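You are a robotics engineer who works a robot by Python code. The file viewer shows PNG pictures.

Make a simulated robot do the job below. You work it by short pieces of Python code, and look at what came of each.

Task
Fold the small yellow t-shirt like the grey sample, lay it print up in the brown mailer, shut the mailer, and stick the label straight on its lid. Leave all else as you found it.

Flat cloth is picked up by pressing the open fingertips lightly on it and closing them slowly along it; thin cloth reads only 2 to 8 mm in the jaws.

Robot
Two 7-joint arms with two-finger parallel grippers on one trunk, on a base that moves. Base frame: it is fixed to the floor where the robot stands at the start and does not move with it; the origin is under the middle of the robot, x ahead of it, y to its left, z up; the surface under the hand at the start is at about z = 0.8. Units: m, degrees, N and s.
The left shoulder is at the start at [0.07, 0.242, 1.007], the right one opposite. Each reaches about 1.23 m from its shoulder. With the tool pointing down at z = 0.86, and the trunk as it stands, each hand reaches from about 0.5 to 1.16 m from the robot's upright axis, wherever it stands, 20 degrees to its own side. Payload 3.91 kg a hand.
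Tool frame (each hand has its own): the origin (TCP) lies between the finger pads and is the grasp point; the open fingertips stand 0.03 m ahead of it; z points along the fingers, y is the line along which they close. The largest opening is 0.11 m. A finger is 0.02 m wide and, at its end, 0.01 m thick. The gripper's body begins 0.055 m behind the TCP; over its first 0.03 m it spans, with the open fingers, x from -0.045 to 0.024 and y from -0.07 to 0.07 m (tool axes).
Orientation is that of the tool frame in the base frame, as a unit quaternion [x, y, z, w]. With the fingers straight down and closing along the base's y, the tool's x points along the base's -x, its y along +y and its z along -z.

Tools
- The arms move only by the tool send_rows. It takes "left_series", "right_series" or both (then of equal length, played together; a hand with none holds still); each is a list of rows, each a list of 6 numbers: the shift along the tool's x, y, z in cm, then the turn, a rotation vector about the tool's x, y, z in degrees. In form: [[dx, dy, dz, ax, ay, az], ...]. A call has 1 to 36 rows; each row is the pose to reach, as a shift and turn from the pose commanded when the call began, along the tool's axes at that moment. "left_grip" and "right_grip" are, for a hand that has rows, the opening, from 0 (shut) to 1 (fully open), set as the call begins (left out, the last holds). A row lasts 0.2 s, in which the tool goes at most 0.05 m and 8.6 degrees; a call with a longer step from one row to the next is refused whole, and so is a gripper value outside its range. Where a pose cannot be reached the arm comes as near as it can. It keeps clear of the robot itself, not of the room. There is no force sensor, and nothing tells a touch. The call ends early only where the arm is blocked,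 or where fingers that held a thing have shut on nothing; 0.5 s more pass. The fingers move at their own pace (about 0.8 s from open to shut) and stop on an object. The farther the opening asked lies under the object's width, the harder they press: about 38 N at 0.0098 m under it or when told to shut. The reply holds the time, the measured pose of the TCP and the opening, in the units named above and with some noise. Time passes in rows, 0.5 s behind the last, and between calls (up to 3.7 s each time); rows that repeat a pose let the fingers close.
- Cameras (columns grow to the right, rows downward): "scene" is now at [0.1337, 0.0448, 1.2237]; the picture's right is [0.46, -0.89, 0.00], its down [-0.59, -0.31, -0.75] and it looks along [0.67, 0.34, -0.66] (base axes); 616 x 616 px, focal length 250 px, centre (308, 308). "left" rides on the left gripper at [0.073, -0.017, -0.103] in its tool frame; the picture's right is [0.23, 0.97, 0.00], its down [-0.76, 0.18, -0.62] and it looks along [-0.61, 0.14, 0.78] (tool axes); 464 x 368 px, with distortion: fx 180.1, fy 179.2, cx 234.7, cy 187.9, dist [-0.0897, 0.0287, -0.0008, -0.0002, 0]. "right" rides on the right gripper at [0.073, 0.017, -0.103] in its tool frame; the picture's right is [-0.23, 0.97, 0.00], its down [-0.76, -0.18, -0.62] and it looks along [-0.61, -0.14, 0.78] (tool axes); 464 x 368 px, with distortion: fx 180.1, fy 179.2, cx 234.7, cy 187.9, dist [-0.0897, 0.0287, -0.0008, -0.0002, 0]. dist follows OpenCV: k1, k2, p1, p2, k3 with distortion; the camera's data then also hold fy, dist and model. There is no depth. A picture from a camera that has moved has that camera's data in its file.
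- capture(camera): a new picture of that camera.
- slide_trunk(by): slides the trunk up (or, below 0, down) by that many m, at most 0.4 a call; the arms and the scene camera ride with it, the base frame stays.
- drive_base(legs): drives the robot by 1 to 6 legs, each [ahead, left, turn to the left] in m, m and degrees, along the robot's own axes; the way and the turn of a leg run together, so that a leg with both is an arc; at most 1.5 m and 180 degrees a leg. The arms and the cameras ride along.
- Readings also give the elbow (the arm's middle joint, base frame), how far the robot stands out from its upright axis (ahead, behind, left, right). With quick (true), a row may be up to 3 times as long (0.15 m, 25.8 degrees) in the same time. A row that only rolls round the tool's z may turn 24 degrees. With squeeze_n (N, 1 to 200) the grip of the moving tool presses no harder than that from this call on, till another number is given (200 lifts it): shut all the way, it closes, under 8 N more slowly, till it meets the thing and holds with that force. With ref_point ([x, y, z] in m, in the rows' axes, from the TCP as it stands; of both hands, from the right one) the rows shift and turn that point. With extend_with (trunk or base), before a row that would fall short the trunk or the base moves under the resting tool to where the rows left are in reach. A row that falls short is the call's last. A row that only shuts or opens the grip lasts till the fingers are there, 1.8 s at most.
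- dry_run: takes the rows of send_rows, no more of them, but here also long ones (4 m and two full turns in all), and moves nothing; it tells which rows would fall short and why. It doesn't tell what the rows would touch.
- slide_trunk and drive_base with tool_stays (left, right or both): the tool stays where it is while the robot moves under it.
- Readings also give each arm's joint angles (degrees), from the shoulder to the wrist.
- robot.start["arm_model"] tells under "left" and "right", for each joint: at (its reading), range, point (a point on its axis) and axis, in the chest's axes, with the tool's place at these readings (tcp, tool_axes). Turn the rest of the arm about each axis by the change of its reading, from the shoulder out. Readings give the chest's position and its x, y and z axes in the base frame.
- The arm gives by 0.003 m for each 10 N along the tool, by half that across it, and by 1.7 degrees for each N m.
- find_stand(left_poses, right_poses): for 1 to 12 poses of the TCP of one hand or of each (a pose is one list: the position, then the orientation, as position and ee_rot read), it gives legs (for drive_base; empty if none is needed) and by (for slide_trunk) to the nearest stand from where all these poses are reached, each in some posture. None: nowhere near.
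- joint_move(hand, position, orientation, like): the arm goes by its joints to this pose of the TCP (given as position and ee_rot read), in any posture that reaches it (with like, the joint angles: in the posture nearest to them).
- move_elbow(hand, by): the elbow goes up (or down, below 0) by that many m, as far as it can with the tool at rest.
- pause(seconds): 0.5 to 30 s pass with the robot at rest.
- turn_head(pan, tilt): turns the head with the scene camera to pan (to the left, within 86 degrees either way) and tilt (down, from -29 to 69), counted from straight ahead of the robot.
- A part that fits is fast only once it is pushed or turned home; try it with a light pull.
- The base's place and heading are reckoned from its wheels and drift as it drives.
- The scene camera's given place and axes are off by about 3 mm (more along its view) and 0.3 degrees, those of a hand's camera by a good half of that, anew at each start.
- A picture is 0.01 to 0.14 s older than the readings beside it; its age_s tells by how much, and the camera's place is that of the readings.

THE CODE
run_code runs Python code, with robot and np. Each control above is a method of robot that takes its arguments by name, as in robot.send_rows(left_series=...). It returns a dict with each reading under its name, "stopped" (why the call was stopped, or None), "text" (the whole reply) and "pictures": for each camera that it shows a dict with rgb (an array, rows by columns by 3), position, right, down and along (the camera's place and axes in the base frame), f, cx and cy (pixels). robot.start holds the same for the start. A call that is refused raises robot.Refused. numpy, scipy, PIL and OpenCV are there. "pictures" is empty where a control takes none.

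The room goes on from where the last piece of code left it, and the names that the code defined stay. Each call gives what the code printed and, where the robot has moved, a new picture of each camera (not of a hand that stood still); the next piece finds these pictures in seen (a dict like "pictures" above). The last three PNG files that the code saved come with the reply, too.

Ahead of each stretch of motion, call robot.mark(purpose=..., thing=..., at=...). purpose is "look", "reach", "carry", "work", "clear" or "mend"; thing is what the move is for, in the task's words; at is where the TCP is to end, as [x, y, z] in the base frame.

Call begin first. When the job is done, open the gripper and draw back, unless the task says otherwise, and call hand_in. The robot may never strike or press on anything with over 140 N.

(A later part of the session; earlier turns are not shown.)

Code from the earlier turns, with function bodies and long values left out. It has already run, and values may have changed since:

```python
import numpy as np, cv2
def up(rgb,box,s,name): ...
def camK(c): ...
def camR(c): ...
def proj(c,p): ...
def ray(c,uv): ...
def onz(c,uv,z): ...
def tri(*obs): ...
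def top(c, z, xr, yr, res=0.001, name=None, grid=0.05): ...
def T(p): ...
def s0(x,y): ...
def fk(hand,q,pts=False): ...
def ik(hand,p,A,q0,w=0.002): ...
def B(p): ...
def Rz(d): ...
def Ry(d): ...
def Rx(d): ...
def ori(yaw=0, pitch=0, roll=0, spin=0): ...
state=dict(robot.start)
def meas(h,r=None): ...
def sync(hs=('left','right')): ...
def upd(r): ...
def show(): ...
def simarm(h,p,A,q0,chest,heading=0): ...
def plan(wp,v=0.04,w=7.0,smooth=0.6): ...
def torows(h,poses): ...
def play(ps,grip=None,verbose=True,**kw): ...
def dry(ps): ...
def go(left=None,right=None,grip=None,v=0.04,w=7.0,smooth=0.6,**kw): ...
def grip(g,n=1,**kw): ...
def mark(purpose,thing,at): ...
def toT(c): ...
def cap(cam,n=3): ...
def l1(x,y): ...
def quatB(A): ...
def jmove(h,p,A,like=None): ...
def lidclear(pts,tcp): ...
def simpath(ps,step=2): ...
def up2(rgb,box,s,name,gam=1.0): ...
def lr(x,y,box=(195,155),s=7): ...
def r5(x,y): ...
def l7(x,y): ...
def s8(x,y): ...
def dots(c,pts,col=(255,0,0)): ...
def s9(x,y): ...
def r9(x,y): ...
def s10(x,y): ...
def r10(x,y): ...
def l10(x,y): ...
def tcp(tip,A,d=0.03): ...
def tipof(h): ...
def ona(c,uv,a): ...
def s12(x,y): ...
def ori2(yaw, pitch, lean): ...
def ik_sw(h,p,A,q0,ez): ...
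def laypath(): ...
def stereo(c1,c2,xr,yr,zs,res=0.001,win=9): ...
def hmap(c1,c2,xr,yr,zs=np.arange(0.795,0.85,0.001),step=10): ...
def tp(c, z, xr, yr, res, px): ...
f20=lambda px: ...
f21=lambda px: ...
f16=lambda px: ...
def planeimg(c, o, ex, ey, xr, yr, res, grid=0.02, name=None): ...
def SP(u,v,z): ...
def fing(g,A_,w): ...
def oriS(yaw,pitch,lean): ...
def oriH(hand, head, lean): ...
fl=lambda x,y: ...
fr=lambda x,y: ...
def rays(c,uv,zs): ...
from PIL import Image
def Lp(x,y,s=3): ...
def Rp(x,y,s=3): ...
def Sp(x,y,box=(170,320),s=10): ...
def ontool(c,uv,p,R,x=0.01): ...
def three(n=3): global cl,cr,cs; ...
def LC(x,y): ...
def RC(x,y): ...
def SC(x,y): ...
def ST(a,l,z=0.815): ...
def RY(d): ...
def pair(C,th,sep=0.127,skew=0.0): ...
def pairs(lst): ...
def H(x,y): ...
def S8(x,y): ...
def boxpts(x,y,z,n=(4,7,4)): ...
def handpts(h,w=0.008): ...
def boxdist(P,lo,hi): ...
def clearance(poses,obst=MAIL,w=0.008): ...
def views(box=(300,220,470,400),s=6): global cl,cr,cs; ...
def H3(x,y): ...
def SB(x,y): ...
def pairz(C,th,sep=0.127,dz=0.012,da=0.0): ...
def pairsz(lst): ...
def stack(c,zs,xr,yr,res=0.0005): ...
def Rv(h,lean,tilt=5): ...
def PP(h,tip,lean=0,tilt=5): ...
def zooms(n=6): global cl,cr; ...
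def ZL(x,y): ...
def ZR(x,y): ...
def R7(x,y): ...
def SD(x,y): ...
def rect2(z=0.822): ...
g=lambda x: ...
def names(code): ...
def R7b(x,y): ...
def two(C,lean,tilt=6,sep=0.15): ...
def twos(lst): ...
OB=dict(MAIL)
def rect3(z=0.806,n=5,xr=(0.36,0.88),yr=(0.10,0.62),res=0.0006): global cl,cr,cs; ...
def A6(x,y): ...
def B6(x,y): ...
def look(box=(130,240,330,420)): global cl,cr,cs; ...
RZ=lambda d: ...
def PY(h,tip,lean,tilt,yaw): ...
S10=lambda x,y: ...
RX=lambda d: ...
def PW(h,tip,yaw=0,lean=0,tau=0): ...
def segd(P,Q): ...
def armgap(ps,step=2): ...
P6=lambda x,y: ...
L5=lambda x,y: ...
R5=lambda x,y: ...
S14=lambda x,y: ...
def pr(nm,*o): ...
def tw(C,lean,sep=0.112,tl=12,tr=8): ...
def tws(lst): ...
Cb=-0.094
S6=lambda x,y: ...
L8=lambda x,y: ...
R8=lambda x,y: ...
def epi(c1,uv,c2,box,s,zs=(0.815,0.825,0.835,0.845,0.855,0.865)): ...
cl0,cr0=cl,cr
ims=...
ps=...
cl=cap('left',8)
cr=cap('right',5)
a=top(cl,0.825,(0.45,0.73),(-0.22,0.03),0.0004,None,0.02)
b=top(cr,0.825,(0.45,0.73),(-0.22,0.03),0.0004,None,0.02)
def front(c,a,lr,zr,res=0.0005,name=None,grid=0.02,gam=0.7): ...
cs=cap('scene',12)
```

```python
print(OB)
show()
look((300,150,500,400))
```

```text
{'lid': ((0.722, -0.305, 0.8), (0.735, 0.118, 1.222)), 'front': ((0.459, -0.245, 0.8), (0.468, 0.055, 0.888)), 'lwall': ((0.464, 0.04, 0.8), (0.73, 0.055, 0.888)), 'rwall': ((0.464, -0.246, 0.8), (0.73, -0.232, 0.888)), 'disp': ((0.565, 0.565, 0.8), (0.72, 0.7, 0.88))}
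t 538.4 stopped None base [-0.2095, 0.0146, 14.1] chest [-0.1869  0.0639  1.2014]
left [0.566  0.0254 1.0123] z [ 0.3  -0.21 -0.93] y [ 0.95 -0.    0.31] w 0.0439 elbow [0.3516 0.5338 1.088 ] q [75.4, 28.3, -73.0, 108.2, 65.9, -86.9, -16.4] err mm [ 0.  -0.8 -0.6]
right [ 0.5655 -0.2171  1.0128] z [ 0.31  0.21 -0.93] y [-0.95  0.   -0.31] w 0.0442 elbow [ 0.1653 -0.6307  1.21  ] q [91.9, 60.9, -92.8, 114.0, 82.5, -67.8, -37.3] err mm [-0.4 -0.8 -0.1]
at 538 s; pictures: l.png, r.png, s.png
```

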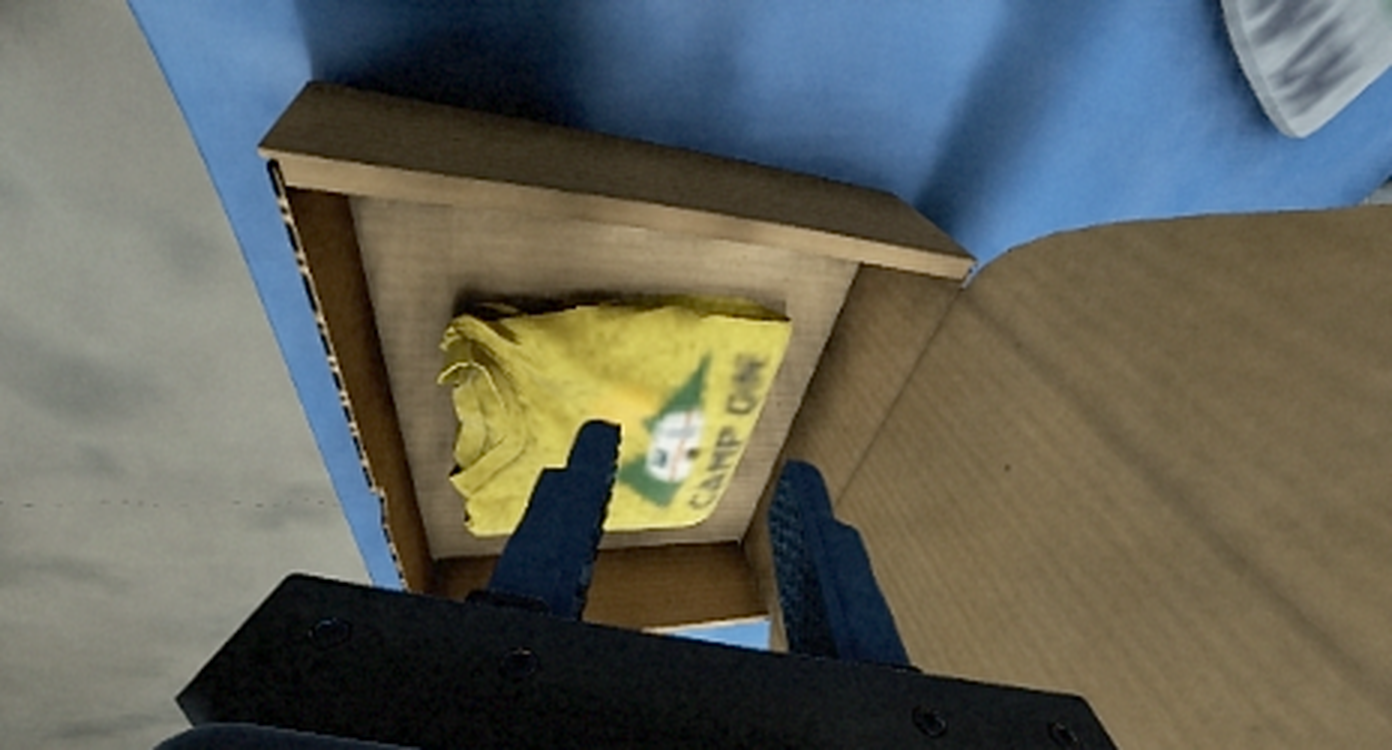

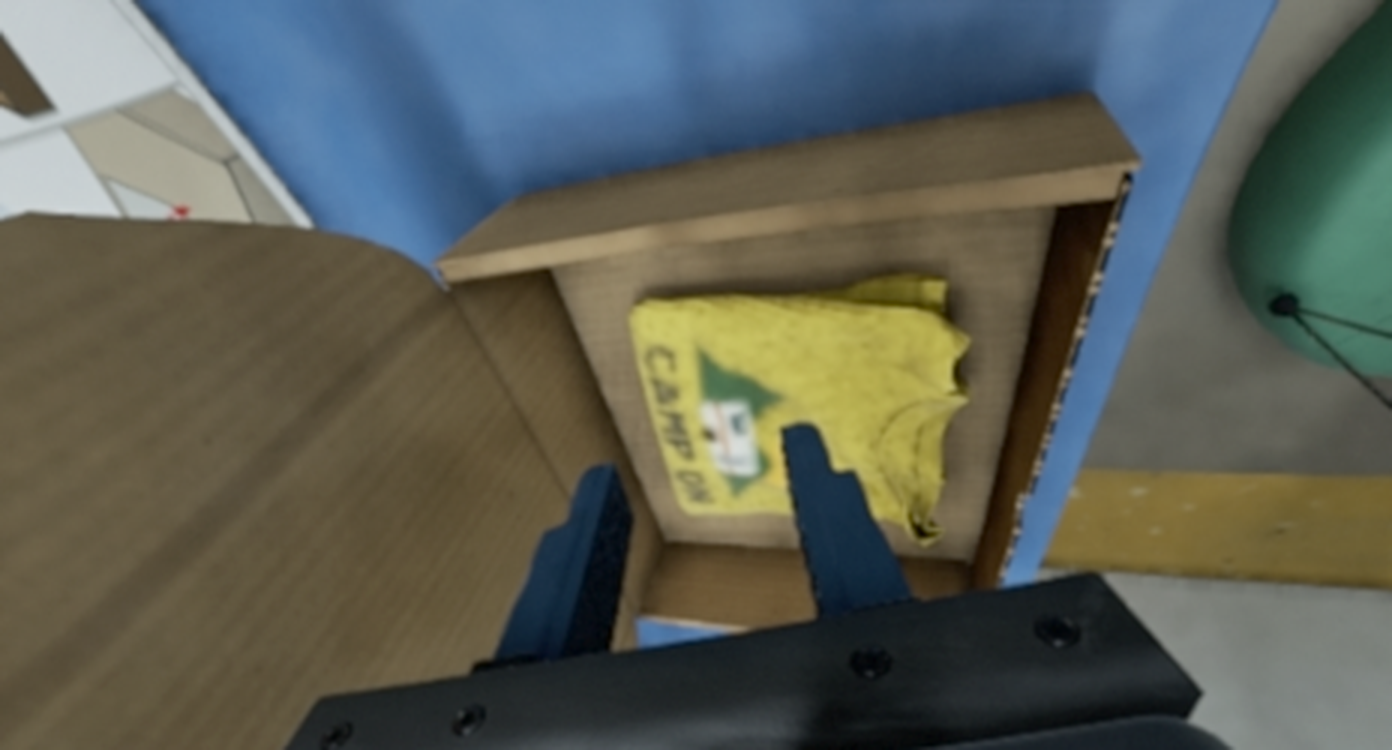

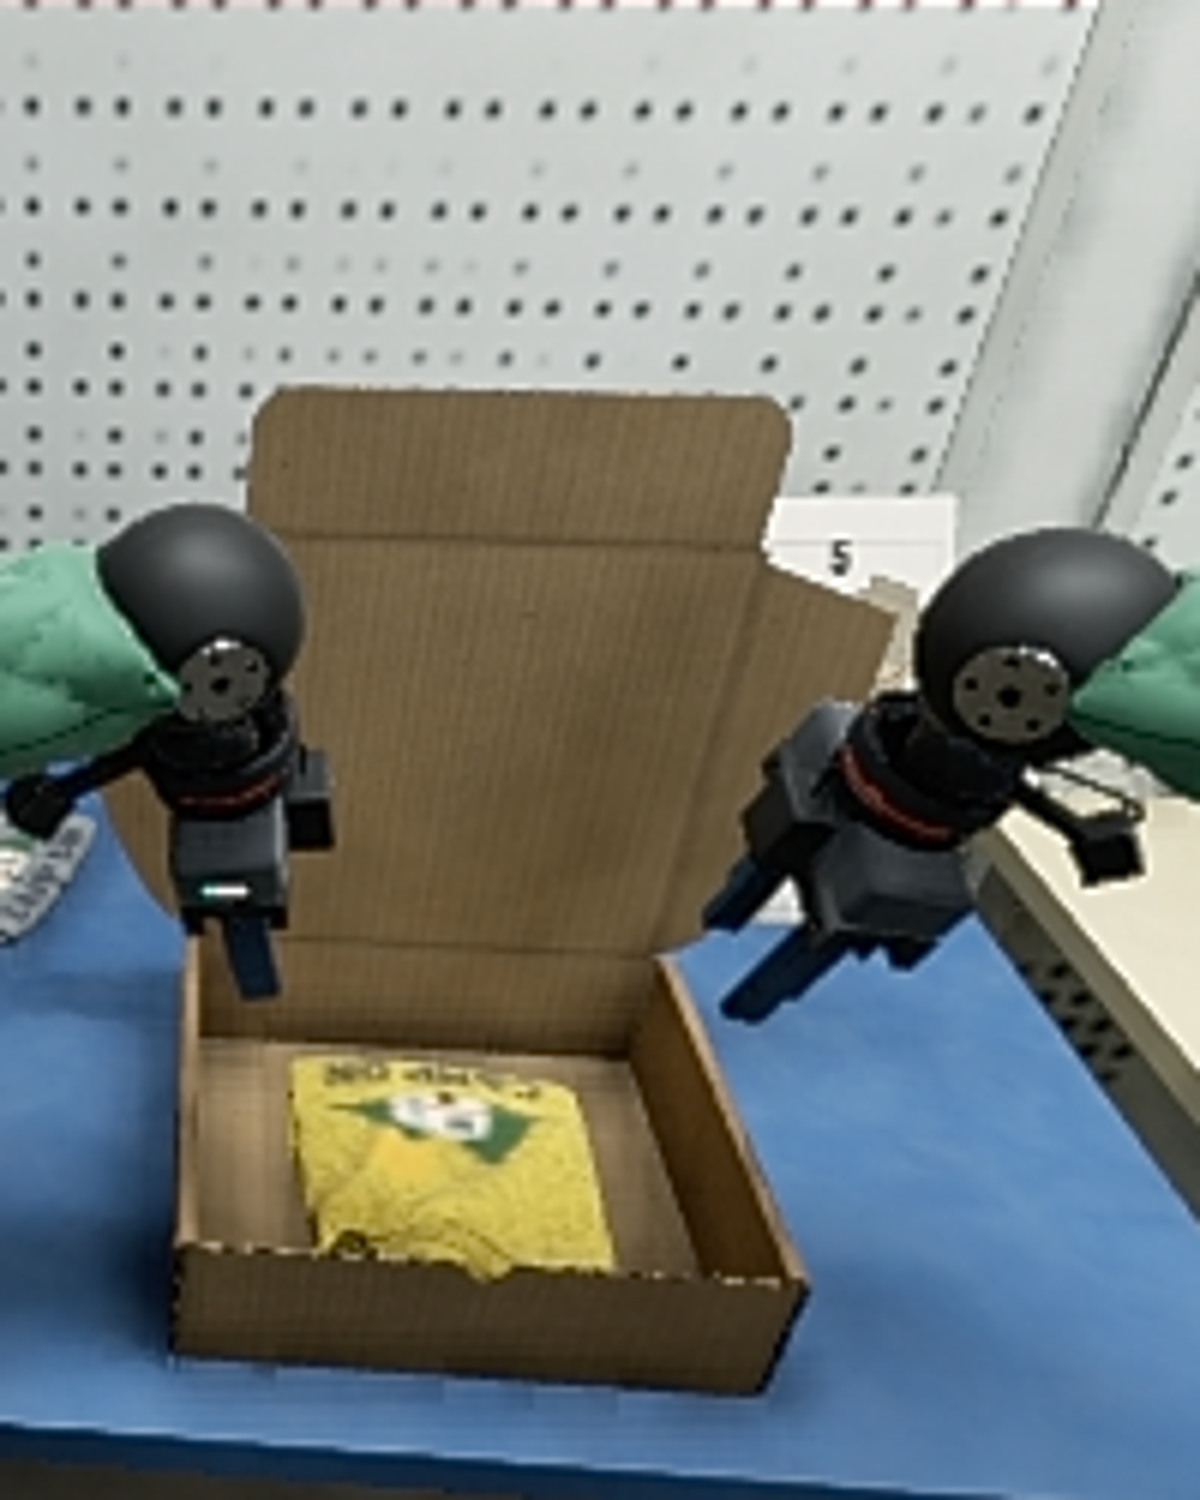

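```python
print(cs['position'],cs['along'])
Image.fromarray(cs['rgb']).resize((1232,1232),Image.LANCZOS).save('s.png')
```

```text
[-0.04680581  0.07103334  1.4276    ] [ 0.8103627   0.07271548 -0.5815    ]
at 538 s; pictures: s.png
```

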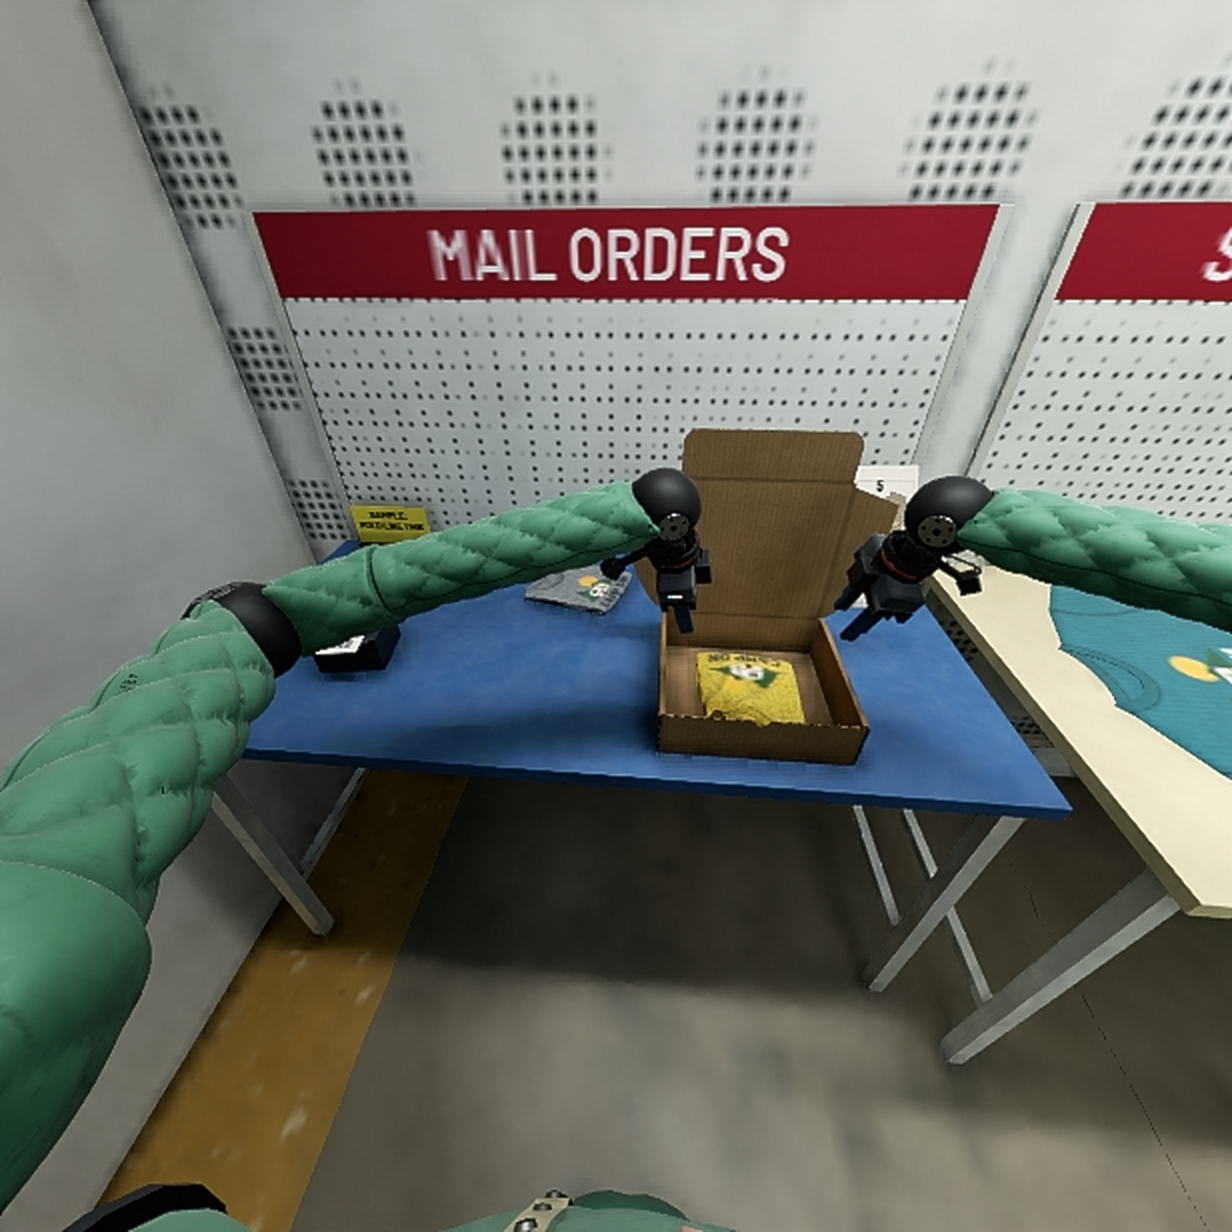

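```python
HA,HZ=0.726,0.886; LL=0.259; LC=-0.0965; LW=0.1355
def plates(phi=90,th=0,wl=0,wr=0,n=12):
    # phi lid angle above closed; th flap fold; wl, wr wing folds. returns dict of point clouds
    u=np.array([-np.cos(np.radians(phi)),0,np.sin(np.radians(phi))]); nin=np.array([-np.sin(np.radians(phi)),0,-np.cos(np.radians(phi))]); ey=np.array([0,1.,0]); H=np.array([HA,LC,HZ])
    o={}
    s,t=np.meshgrid(np.linspace(0,LL,53),np.linspace(-LW,LW,55)); o['lid']=H+s.reshape(-1,1)*u+t.reshape(-1,1)*ey
    f=u*np.cos(np.radians(th))+nin*np.sin(np.radians(th))
    s,t=np.meshgrid(np.linspace(0,0.077,27),np.linspace(-0.1315,0.1315,89)); s=s.ravel();t=t.ravel()
    k=~((s>0.057)&(abs(t)>0.1115)&((s-0.057)**2+(abs(t)-0.1115)**2>0.02**2))
    o['flap']=H+LL*u+s[k,None]*f+t[k,None]*ey
    for nm,sg,w in(('wl',1,wl),('wr',-1,wr)):
        d=sg*ey*np.cos(np.radians(w))+nin*np.sin(np.radians(w))
        s,r=np.meshgrid(np.linspace(0,LL,87),np.linspace(0,0.075,26)); s=s.ravel();r=r.ravel()
        k=(s<0.254-0.36*r)&(s>0.004+0.1*(1-np.sqrt(np.clip(1-(r/0.0751)**2,0,1)))*0.7+0.4*r)
        o[nm]=H+sg*LW*ey+s[k,None]*u+r[k,None]*d
    return o
from scipy.spatial import cKDTree
def hboxes(h,w):
    s=-1 if h=='left' else 1
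    bx={'f+':((-.01,w/2,0),(.01,w/2+.010,.03)),'f-':((-.01,-w/2-.010,0),(.01,-w/2,.03)),
        'g+':((-.012,w/2,-.055),(.012,w/2+.018,0)),'g-':((-.012,-w/2-.018,-.055),(.012,-w/2,0)),
        'body':((-.045,-.07,-.085),(.024,.07,-.055)),'body2':((-.045,-.06,-.16),(.045,.06,-.085)),
        'cam':((.04,s*.017-.028,-.14),(.098,s*.017+.028,-.09)),'wrist':((-.05,-.05,-.28),(.05,.05,-.16))}
    return bx
def pclear(h,pose,pl,w=0.003,skip=()):
    p,A=pose; out={}
    for nm,P in pl.items():
        Q=(P-p)@A; best=(9,'')
        for bn,(lo,hi) in hboxes(h,w).items():
            if (nm,bn[0]) in skip: continue
            d=np.linalg.norm(Q-np.clip(Q,lo,hi),axis=1).min()
            if d<best[0]: best=(round(float(d),3),bn)
        out[nm]=best
    return out
def boxcloud():
    P=[]
    for a in np.linspace(0.461,0.727,54):
        for l in (0.055,0.041,-0.234,-0.245): P.append((a,l,0.887))
    for l in np.linspace(-0.245,0.055,61):
        for z in (0.887,0.86,0.83): P.append((0.463,l,z))
    return np.array(P)
BC=boxcloud()
def flappose(th,tilt,l=-0.08,r=0.042,ca=0.727,cz=1.145):
    tip=np.array([ca-r*np.sin(np.radians(th)),l,cz+r*np.cos(np.radians(th))]); return PP('left',tip,th,tilt)
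ch=T(state['chest position']); hd=state['robot x, y, heading'][2]-14
for tilt in (10,30,45):
    q=state['left_joint angles']
    for th in (0,30,60,90,110,125,140,150):
        ps_=flappose(th,tilt); q,e,pts=simarm('left',ps_[0],ps_[1],q,ch,hd)
        pl=plates(90,th); pl['box']=BC
        print(tilt,th,np.round(q),round(e,3),'elb',np.round(pts[3],2),'wr',np.round(pts[5],2),pclear('left',ps_,pl,skip=(('flap','f'),('flap','g'))))
```

```text
10 0 [  90.    4.  -65.   60.   84. -104.  -35.] 0.0 elb [0.42 0.31 1.23] wr [ 0.73 -0.04  1.4 ] {'lid': (0.04, 'f+'), 'flap': (0.045, 'body'), 'wl': (0.119, 'f-'), 'wr': (0.151, 'f-'), 'box': (0.318, 'f+')}
10 30 [ 87.  13. -69.  85.  62. -90. -26.] 0.0 elb [0.41 0.39 1.2 ] wr [ 0.6  -0.04  1.37] {'lid': (0.04, 'f-'), 'flap': (0.044, 'body'), 'wl': (0.118, 'f+'), 'wr': (0.15, 'f+'), 'box': (0.308, 'f-')}
10 60 [ 84.  18. -75. 101.  31. -80. -16.] 0.0 elb [0.4  0.43 1.16] wr [ 0.5  -0.04  1.27] {'lid': (0.039, 'f+'), 'flap': (0.044, 'body'), 'wl': (0.117, 'f+'), 'wr': (0.149, 'f-'), 'box': (0.271, 'body')}
10 90 [ 79.  20. -84. 106.  -8. -75.  -5.] 0.0 elb [0.39 0.45 1.11] wr [ 0.47 -0.04  1.15] {'lid': (0.039, 'f+'), 'flap': (0.044, 'body'), 'wl': (0.116, 'f-'), 'wr': (0.148, 'f-'), 'box': (0.2, 'body2')}
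10 110 [ 77.  19. -91. 102. -34. -74.   5.] 0.0 elb [0.38 0.45 1.09] wr [ 0.48 -0.04  1.06] {'lid': (0.033, 'f-'), 'flap': (0.044, 'body'), 'wl': (0.114, 'f-'), 'wr': (0.147, 'f-'), 'box': (0.102, 'wrist')}
10 125 [ 76.  18. -96.  95. -52. -76.  14.] 0.0 elb [0.39 0.43 1.08] wr [ 0.52 -0.04  1.  ] {'lid': (0.026, 'f-'), 'flap': (0.044, 'body'), 'wl': (0.09, 'cam'), 'wr': (0.14, 'body'), 'box': (0.013, 'wrist')}
10 140 [  76.   15. -100.   87.  -68.  -82.   22.] 0.0 elb [0.39 0.41 1.08] wr [ 0.56 -0.04  0.95] {'lid': (0.016, 'f-'), 'flap': (0.044, 'body'), 'wl': (0.057, 'cam'), 'wr': (0.126, 'body'), 'box': (0.011, 'wrist')}
10 150 [  77.   13. -103.   79.  -76.  -86.   26.] 0.0 elb [0.4  0.39 1.08] wr [ 0.6  -0.04  0.92] {'lid': (0.0, 'body'), 'flap': (0.044, 'body'), 'wl': (0.032, 'cam'), 'wr': (0.123, 'body'), 'box': (0.02, 'wrist')}
30 0 [ 84.   9. -57.  67.  89. -92. -35.] 0.0 elb [0.41 0.36 1.17] wr [0.73 0.03 1.38] {'lid': (0.037, 'f+'), 'flap': (0.027, 'body'), 'wl': (0.106, 'cam'), 'wr': (0.153, 'f-'), 'box': (0.316, 'f-')}
30 30 [ 80.  17. -60.  89.  67. -76. -33.] 0.0 elb [0.4  0.43 1.13] wr [0.61 0.03 1.35] {'lid': (0.037, 'f-'), 'flap': (0.026, 'body'), 'wl': (0.105, 'cam'), 'wr': (0.152, 'f+'), 'box': (0.306, 'f-')}
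30 60 [ 73.  21. -63. 103.  36. -63. -30.] 0.0 elb [0.37 0.47 1.08] wr [0.53 0.03 1.26] {'lid': (0.036, 'f+'), 'flap': (0.026, 'body'), 'wl': (0.102, 'cam'), 'wr': (0.152, 'f-'), 'box': (0.256, 'body')}
30 90 [ 62.  22. -63. 107.  -2. -48. -29.] 0.0 elb [0.34 0.48 0.98] wr [0.49 0.03 1.14] {'lid': (0.036, 'f+'), 'flap': (0.026, 'body'), 'wl': (0.096, 'cam'), 'wr': (0.151, 'f-'), 'box': (0.193, 'body')}
30 110 [ 51.  19. -58. 104. -32. -34. -24.] 0.0 elb [0.3  0.45 0.9 ] wr [0.51 0.03 1.07] {'lid': (0.03, 'f-'), 'flap': (0.026, 'body'), 'wl': (0.075, 'cam'), 'wr': (0.149, 'f-'), 'box': (0.102, 'wrist')}
30 125 [ 45.  16. -53.  98. -68. -23.  -4.] 0.0 elb [0.27 0.42 0.85] wr [0.54 0.03 1.01] {'lid': (0.023, 'f-'), 'flap': (0.026, 'body'), 'wl': (0.053, 'cam'), 'wr': (0.147, 'f-'), 'box': (0.026, 'wrist')}
30 140 [ 55.  19. -67.  90. -99. -38.  27.] 0.0 elb [0.31 0.45 0.92] wr [0.58 0.03 0.97] {'lid': (0.012, 'body'), 'flap': (0.026, 'body'), 'wl': (0.027, 'cam'), 'wr': (0.145, 'f-'), 'box': (0.0, 'wrist')}
30 150 [  58.   19.  -72.   84. -111.  -47.   35.] 0.0 elb [0.33 0.44 0.94] wr [0.61 0.03 0.94] {'lid': (0.0, 'body'), 'flap': (0.026, 'body'), 'wl': (0.009, 'cam'), 'wr': (0.144, 'f-'), 'box': (0.0, 'wrist')}
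45 0 [ 78.  12. -51.  71.  93. -83. -36.] 0.0 elb [0.4  0.39 1.12] wr [0.73 0.08 1.34] {'lid': (0.035, 'f-'), 'flap': (0.008, 'body'), 'wl': (0.072, 'cam'), 'wr': (0.155, 'f+'), 'box': (0.314, 'f+')}
45 30 [ 73.  18. -53.  89.  74. -67. -42.] 0.0 elb [0.38 0.44 1.08] wr [0.63 0.08 1.32] {'lid': (0.034, 'f-'), 'flap': (0.008, 'body'), 'wl': (0.07, 'cam'), 'wr': (0.155, 'f-'), 'box': (0.286, 'cam')}
45 60 [ 66.  22. -55. 101.  49. -52. -47.] 0.0 elb [0.36 0.48 1.02] wr [0.56 0.08 1.24] {'lid': (0.034, 'f+'), 'flap': (0.007, 'body'), 'wl': (0.065, 'cam'), 'wr': (0.154, 'f-'), 'box': (0.244, 'body')}
45 90 [ 55.  22. -53. 105.  22. -33. -55.] 0.0 elb [0.31 0.47 0.93] wr [0.53 0.08 1.14] {'lid': (0.034, 'f-'), 'flap': (0.007, 'body'), 'wl': (0.057, 'cam'), 'wr': (0.153, 'f-'), 'box': (0.189, 'body')}
45 110 [ 48.  19. -49. 102.   7. -17. -64.] 0.0 elb [0.28 0.45 0.88] wr [0.54 0.08 1.08] {'lid': (0.028, 'f-'), 'flap': (0.007, 'body'), 'wl': (0.038, 'cam'), 'wr': (0.151, 'f-'), 'box': (0.119, 'wrist')}
45 125 [ 44.  16. -45.  97.  -1.  -2. -71.] 0.0 elb [0.26 0.43 0.84] wr [0.57 0.08 1.03] {'lid': (0.021, 'f-'), 'flap': (0.007, 'body'), 'wl': (0.02, 'cam'), 'wr': (0.149, 'f-'), 'box': (0.065, 'wrist')}
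45 140 [ 42.  12. -42.  90.  -6.  14. -80.] 0.0 elb [0.25 0.39 0.83] wr [0.6  0.08 0.99] {'lid': (0.002, 'body'), 'flap': (0.008, 'body'), 'wl': (0.002, 'cam'), 'wr': (0.147, 'f-'), 'box': (0.029, 'wrist')}
45 150 [ 42.  10. -40.  85.  -9.  26. -86.] 0.0 elb [0.26 0.37 0.82] wr [0.63 0.08 0.97] {'lid': (0.0, 'body'), 'flap': (0.008, 'body'), 'wl': (0.0, 'body2'), 'wr': (0.146, 'f-'), 'box': (0.014, 'wrist')}
at 538 s; pictures: none, as the robot has not moved
```

```python
def wingpose(h,w,tilt,r=0.045,z=1.07,ca=0.727):
    sg=1 if h=='left' else -1; cl_=LC+sg*LW
    tip=np.array([ca-r*np.sin(np.radians(w)),cl_+sg*r*np.cos(np.radians(w)),z]); return PY(h,tip,0,tilt,sg*w)
for h in ('left','right'):
  for tilt in (55,70,85):
    q=state[h+'_joint angles']
    # walk there
    for t_ in np.linspace(12,tilt,5):
        ps_=wingpose(h,0,t_); q,e,pts=simarm(h,ps_[0],ps_[1],q,ch,hd)
    for w_ in (0,30,60,90,110,125,140):
        ps_=wingpose(h,w_,tilt); q,e,pts=simarm(h,ps_[0],ps_[1],q,ch,hd)
        pl=plates(90,105,w_ if h=='left' else 0,w_ if h=='right' else 0); pl['box']=BC; me='wl' if h=='left' else 'wr'
        c_=pclear(h,ps_,pl,skip=((me,'f'),(me,'g')))
        print(h,tilt,w_,np.round(q),round(e,3),'elb',np.round(pts[3],2),'wr',np.round(pts[5],2),c_['lid'],c_['flap'],c_['box'])
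```

```text
left 55 0 [ 64.  26. -46.  79. 101. -77. -49.] 0.0 elb [0.34 0.52 1.01] wr [0.73 0.26 1.2 ] (0.039, 'f+') (0.075, 'f-') (0.178, 'f+')
left 55 30 [ 57.  30. -44.  98.  73. -65. -11.] 0.0 elb [0.3  0.55 0.97] wr [0.61 0.23 1.2 ] (0.039, 'f-') (0.059, 'g-') (0.176, 'f-')
left 55 60 [ 53.  24. -43. 108.  37. -75.  26.] 0.0 elb [0.3  0.5  0.93] wr [0.53 0.15 1.2 ] (0.038, 'f-') (0.037, 'g-') (0.175, 'f-')
left 55 90 [ 55.  15. -48. 107.  10. -96.  50.] 0.0 elb [0.32 0.42 0.92] wr [0.5  0.04 1.2 ] (0.038, 'f+') (0.017, 'g-') (0.172, 'cam')
left 55 110 [  57.    8.  -51.  100.   -2. -109.   61.] 0.0 elb [0.34 0.35 0.93] wr [ 0.52 -0.04  1.2 ] (0.032, 'f-') (0.004, 'body') (0.175, 'f+')
left 55 125 [  52.   -3.  -42.   92.  -23. -115.   58.] 0.0 elb [0.32 0.25 0.9 ] wr [ 0.54 -0.09  1.2 ] (0.025, 'f-') (0.0, 'g-') (0.176, 'f+')
left 55 140 [  49.  -16.  -31.   83.  -46. -115.   56.] 0.0 elb [0.29 0.14 0.89] wr [ 0.58 -0.13  1.2 ] (0.007, 'body') (0.0, 'g+') (0.178, 'f+')
left 70 0 [ 57.  25. -39.  78. 108. -72. -55.] 0.0 elb [0.31 0.51 0.96] wr [0.73 0.29 1.15] (0.042, 'f-') (0.076, 'f-') (0.177, 'f-')
left 70 30 [ 47.  27. -34.  99.  73. -55. -18.] 0.0 elb [0.26 0.53 0.9 ] wr [0.6  0.26 1.15] (0.041, 'f+') (0.065, 'f-') (0.175, 'f-')
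left 70 60 [ 39.  15. -29. 111.  24. -66.  14.] 0.0 elb [0.24 0.43 0.82] wr [0.51 0.16 1.15] (0.041, 'f-') (0.044, 'g-') (0.138, 'cam')
left 70 90 [ 39.   4. -34. 110. -14. -82.  34.] 0.0 elb [0.24 0.32 0.8 ] wr [0.48 0.04 1.15] (0.041, 'f-') (0.03, 'g-') (0.132, 'cam')
left 70 110 [ 42.  -3. -38. 103. -33. -94.  45.] 0.0 elb [0.26 0.26 0.82] wr [ 0.49 -0.05  1.15] (0.034, 'f-') (0.009, 'body') (0.144, 'cam')
left 70 125 [  45.   -7.  -40.   94.  -44. -103.   52.] 0.0 elb [0.27 0.21 0.85] wr [ 0.52 -0.11  1.15] (0.027, 'f-') (0.0, 'body') (0.162, 'cam')
left 70 140 [  49.  -12.  -39.   83.  -52. -111.   59.] 0.0 elb [0.29 0.17 0.88] wr [ 0.57 -0.15  1.15] (0.016, 'body') (0.0, 'body') (0.161, 'cam')
left 85 0 [ 51.  21. -31.  77. 116. -69. -62.] 0.0 elb [0.29 0.48 0.91] wr [0.73 0.3  1.09] (0.044, 'f+') (0.077, 'f-') (0.176, 'f-')
left 85 30 [ 39.  22. -26. 100.  78. -46. -30.] 0.0 elb [0.23 0.49 0.83] wr [0.59 0.27 1.09] (0.044, 'f-') (0.066, 'f-') (0.147, 'cam')
left 85 60 [ 28.   1. -15. 112.  22. -53.  -7.] 0.0 elb [0.16 0.3  0.74] wr [0.5  0.17 1.09] (0.043, 'f+') (0.052, 'g-') (0.101, 'cam')
left 85 90 [ 22. -19. -16. 111. -29. -53.   9.] 0.0 elb [0.1  0.11 0.75] wr [0.46 0.04 1.09] (0.043, 'f+') (0.041, 'g-') (0.096, 'cam')
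left 85 110 [ 25. -23. -21. 103. -60. -60.  32.] 0.0 elb [0.12 0.08 0.77] wr [ 0.48 -0.05  1.09] (0.037, 'f-') (0.019, 'body') (0.108, 'cam')
left 85 125 [ 30. -23. -24.  94. -75. -73.  45.] 0.0 elb [0.15 0.08 0.8 ] wr [ 0.51 -0.11  1.09] (0.029, 'f-') (0.001, 'body') (0.125, 'cam')
left 85 140 [ 37. -23. -26.  82. -83. -88.  55.] 0.0 elb [0.2  0.08 0.83] wr [ 0.56 -0.16  1.09] (0.019, 'f-') (0.0, 'body') (0.124, 'cam')
right 55 0 [ 79.  51. -72.  70. 133. -79. -74.] 0.0 elb [ 0.24 -0.58  1.14] wr [ 0.73 -0.46  1.2 ] (0.039, 'f+') (0.075, 'f+') (0.179, 'f-')
right 55 30 [ 79.  62. -76.  92. 118. -49. -42.] 0.0 elb [ 0.16 -0.64  1.16] wr [ 0.61 -0.43  1.2 ] (0.039, 'f-') (0.059, 'g+') (0.177, 'f+')
right 55 60 [ 74.  64. -71. 108.  70. -43.  18.] 0.0 elb [ 0.14 -0.65  1.14] wr [ 0.53 -0.34  1.2 ] (0.038, 'f+') (0.037, 'g+') (0.175, 'f+')
right 55 90 [ 72.  57. -69. 114.  37. -69.  60.] 0.0 elb [ 0.19 -0.62  1.11] wr [ 0.5  -0.23  1.2 ] (0.038, 'f+') (0.017, 'g+') (0.172, 'cam')
right 55 110 [ 73.  49. -70. 113.  29. -89.  76.] 0.0 elb [ 0.25 -0.57  1.1 ] wr [ 0.52 -0.16  1.2 ] (0.032, 'f+') (0.004, 'body') (0.175, 'f-')
right 55 125 [  74.   43.  -71.  108.   25. -103.   85.] 0.0 elb [ 0.29 -0.52  1.1 ] wr [ 0.54 -0.1   1.2 ] (0.025, 'f+') (0.0, 'g+') (0.176, 'f-')
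right 55 140 [  75.   36.  -71.  101.   23. -115.   92.] 0.0 elb [ 0.32 -0.47  1.1 ] wr [ 0.58 -0.06  1.2 ] (0.007, 'body') (0.0, 'g+') (0.178, 'f-')
right 70 0 [ 73.  50. -66.  68. 144. -78. -79.] 0.0 elb [ 0.24 -0.58  1.11] wr [ 0.73 -0.48  1.15] (0.042, 'f-') (0.076, 'f+') (0.177, 'f+')
right 70 30 [ 71.  63. -71.  92. 134. -39. -58.] 0.0 elb [ 0.14 -0.65  1.12] wr [ 0.6  -0.45  1.15] (0.041, 'f+') (0.065, 'f+') (0.175, 'f+')
right 70 60 [ 50.  61. -46. 110.  59. -35.  17.] 0.0 elb [ 0.11 -0.64  1.04] wr [ 0.51 -0.36  1.15] (0.041, 'f-') (0.044, 'g+') (0.139, 'cam')
right 70 90 [ 45.  49. -39. 118.  16. -67.  51.] 0.0 elb [ 0.16 -0.57  0.96] wr [ 0.48 -0.23  1.15] (0.041, 'f-') (0.03, 'g+') (0.132, 'cam')
right 70 110 [ 47.  39. -43. 116.  -0. -88.  60.] 0.0 elb [ 0.22 -0.51  0.93] wr [ 0.49 -0.15  1.15] (0.034, 'f+') (0.009, 'body') (0.144, 'cam')
right 70 125 [  51.   33.  -46.  111.  -10. -102.   64.] 0.0 elb [ 0.26 -0.45  0.92] wr [ 0.52 -0.09  1.15] (0.027, 'f+') (0.0, 'body') (0.162, 'cam')
right 70 140 [  54.   27.  -48.  103.  -18. -114.   68.] 0.0 elb [ 0.29 -0.4   0.93] wr [ 0.57 -0.04  1.15] (0.016, 'body') (0.0, 'body') (0.161, 'cam')
right 85 0 [ 66.  49. -60.  66. 155. -78. -85.] 0.0 elb [ 0.23 -0.57  1.06] wr [ 0.73 -0.5   1.09] (0.044, 'f+') (0.077, 'f+') (0.176, 'f+')
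right 85 30 [ 59.  62. -60.  92. 153. -35. -78.] 0.0 elb [ 0.13 -0.65  1.07] wr [ 0.59 -0.46  1.09] (0.044, 'f-') (0.066, 'f+') (0.149, 'cam')
right 85 60 [ 26.  41. -12. 110.  58. -37.  -5.] 0.0 elb [ 0.09 -0.53  0.85] wr [ 0.5  -0.36  1.09] (0.043, 'f+') (0.052, 'g+') (0.102, 'cam')
right 85 90 [ 23.  15.  -4. 118.   4. -56.  13.] 0.0 elb [ 0.12 -0.32  0.74] wr [ 0.46 -0.23  1.09] (0.043, 'f+') (0.041, 'g+') (0.096, 'cam')
right 85 110 [ 25.   3.  -7. 116. -28. -62.  22.] 0.0 elb [ 0.14 -0.2   0.73] wr [ 0.48 -0.14  1.09] (0.037, 'f+') (0.019, 'body') (0.108, 'cam')
right 85 125 [ 27.  -3.  -9. 111. -49. -67.  31.] 0.0 elb [ 0.16 -0.15  0.74] wr [ 0.51 -0.08  1.09] (0.029, 'f+') (0.001, 'body') (0.125, 'cam')
right 85 140 [ 31.  -6. -11. 103. -66. -75.  41.] 0.0 elb [ 0.19 -0.11  0.76] wr [ 0.56 -0.03  1.09] (0.019, 'f+') (0.0, 'body') (0.124, 'cam')
at 538 s; pictures: none, as the robot has not moved
```

```python
wp={'left':[PP('left',(0.595,-0.02,1.14),14,12),PP('left',(0.65,-0.065,1.245),6,12),PP('left',(0.727,-0.085,1.255),0,12)],
    'right':[PP('right',(0.595,-0.29,1.02),12,38),PP('right',(0.66,-0.35,1.04),5,60),PP('right',(0.727,-0.352,1.045),0,70)]}
ps=plan(wp,v=0.035,w=6.5)
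def pathclear(ps,pl,w=0.044,skip=()):
    for h in ps:
        best={}
        for pose in ps[h]:
            for k,v_ in pclear(h,pose,pl,w,skip).items():
                if v_[0]<best.get(k,(9,))[0]: best[k]=v_
        print(h,best)
pl=plates(); pl['box']=BC
pathclear(ps,pl); simpath(ps); armgap(ps); r=dry(ps)
```

```text
left {'lid': (0.088, 'f+'), 'flap': (0.028, 'f+'), 'wl': (0.098, 'body'), 'wr': (0.182, 'f+'), 'box': (0.096, 'f-')}
right {'lid': (0.099, 'body'), 'flap': (0.104, 'body'), 'wl': (0.255, 'body'), 'wr': (0.04, 'f-'), 'box': (0.088, 'f+')}
left q [  95.    3.  -65.   56.   88. -104.  -36.] elbow [0.41 0.3  1.27] lid clear 0.004 ik err 0.0 lmax 0.53
right q [ 76.  52. -74.  61. 150. -83. -87.] elbow [ 0.23 -0.59  1.12] lid clear 0.01 ik err 0.0 lmax 0
gap [0.246, 0.27, 0.305, 0.34, 0.374, 0.382, 0.379, 0.379]
{'left': array([  95.,    3.,  -65.,   56.,   88., -104.,  -36.]), 'right': array([ 76.,  52., -74.,  61., 150., -83., -87.])}
dry: 13 rows; every row is in reach
at 538 s; pictures: scene
```

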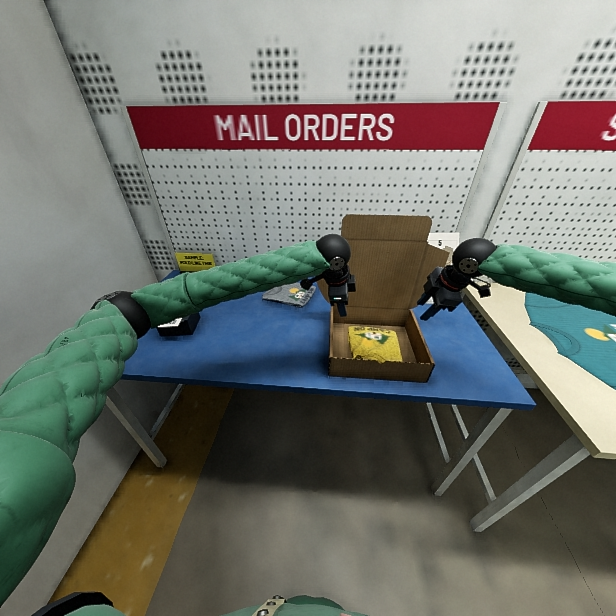

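```python
mark('reach','mailer lid flap',(0.727,-0.085,1.217))
r=play(ps)
def look2(box=(300,150,500,400)):
    global cl,cr,cs
    cl=cap('left',3); cr=cap('right',3); cs=cap('scene',5)
    gg=lambda x:(255*(x/255.)**0.75).clip(0,255).astype(np.uint8)
    Image.fromarray(gg(cl['rgb'])).resize((464*3,368*3),Image.LANCZOS).save('l.png')
    Image.fromarray(gg(cr['rgb'])).resize((464*3,368*3),Image.LANCZOS).save('r.png')
    up2(cs['rgb'],box,6,'s.png',0.8)
look2()
```

```text
t 542.1 stopped None base [-0.2095, 0.0146, 14.1] chest [-0.1849  0.0612  1.2017]
left [ 0.7266 -0.0796  1.2835] z [ 0.   -0.21 -0.98] y [1. 0. 0.] w 0.0439 elbow [0.409  0.3092 1.275 ] q [96.0, 3.6, -64.3, 57.6, 87.6, -104.8, -34.3] err mm [-0.4 -0.9 -0.8]
right [ 0.7275 -0.3812  1.0551] z [-0.    0.94 -0.34] y [-1. -0. -0.] w 0.0442 elbow [ 0.2148 -0.5853  1.117 ] q [74.0, 52.8, -68.8, 62.7, 146.8, -83.6, -85.4] err mm [ 0.5 -1.  -0.2]
at 542 s; pictures: scene, right, left, l.png, r.png, s.png
```

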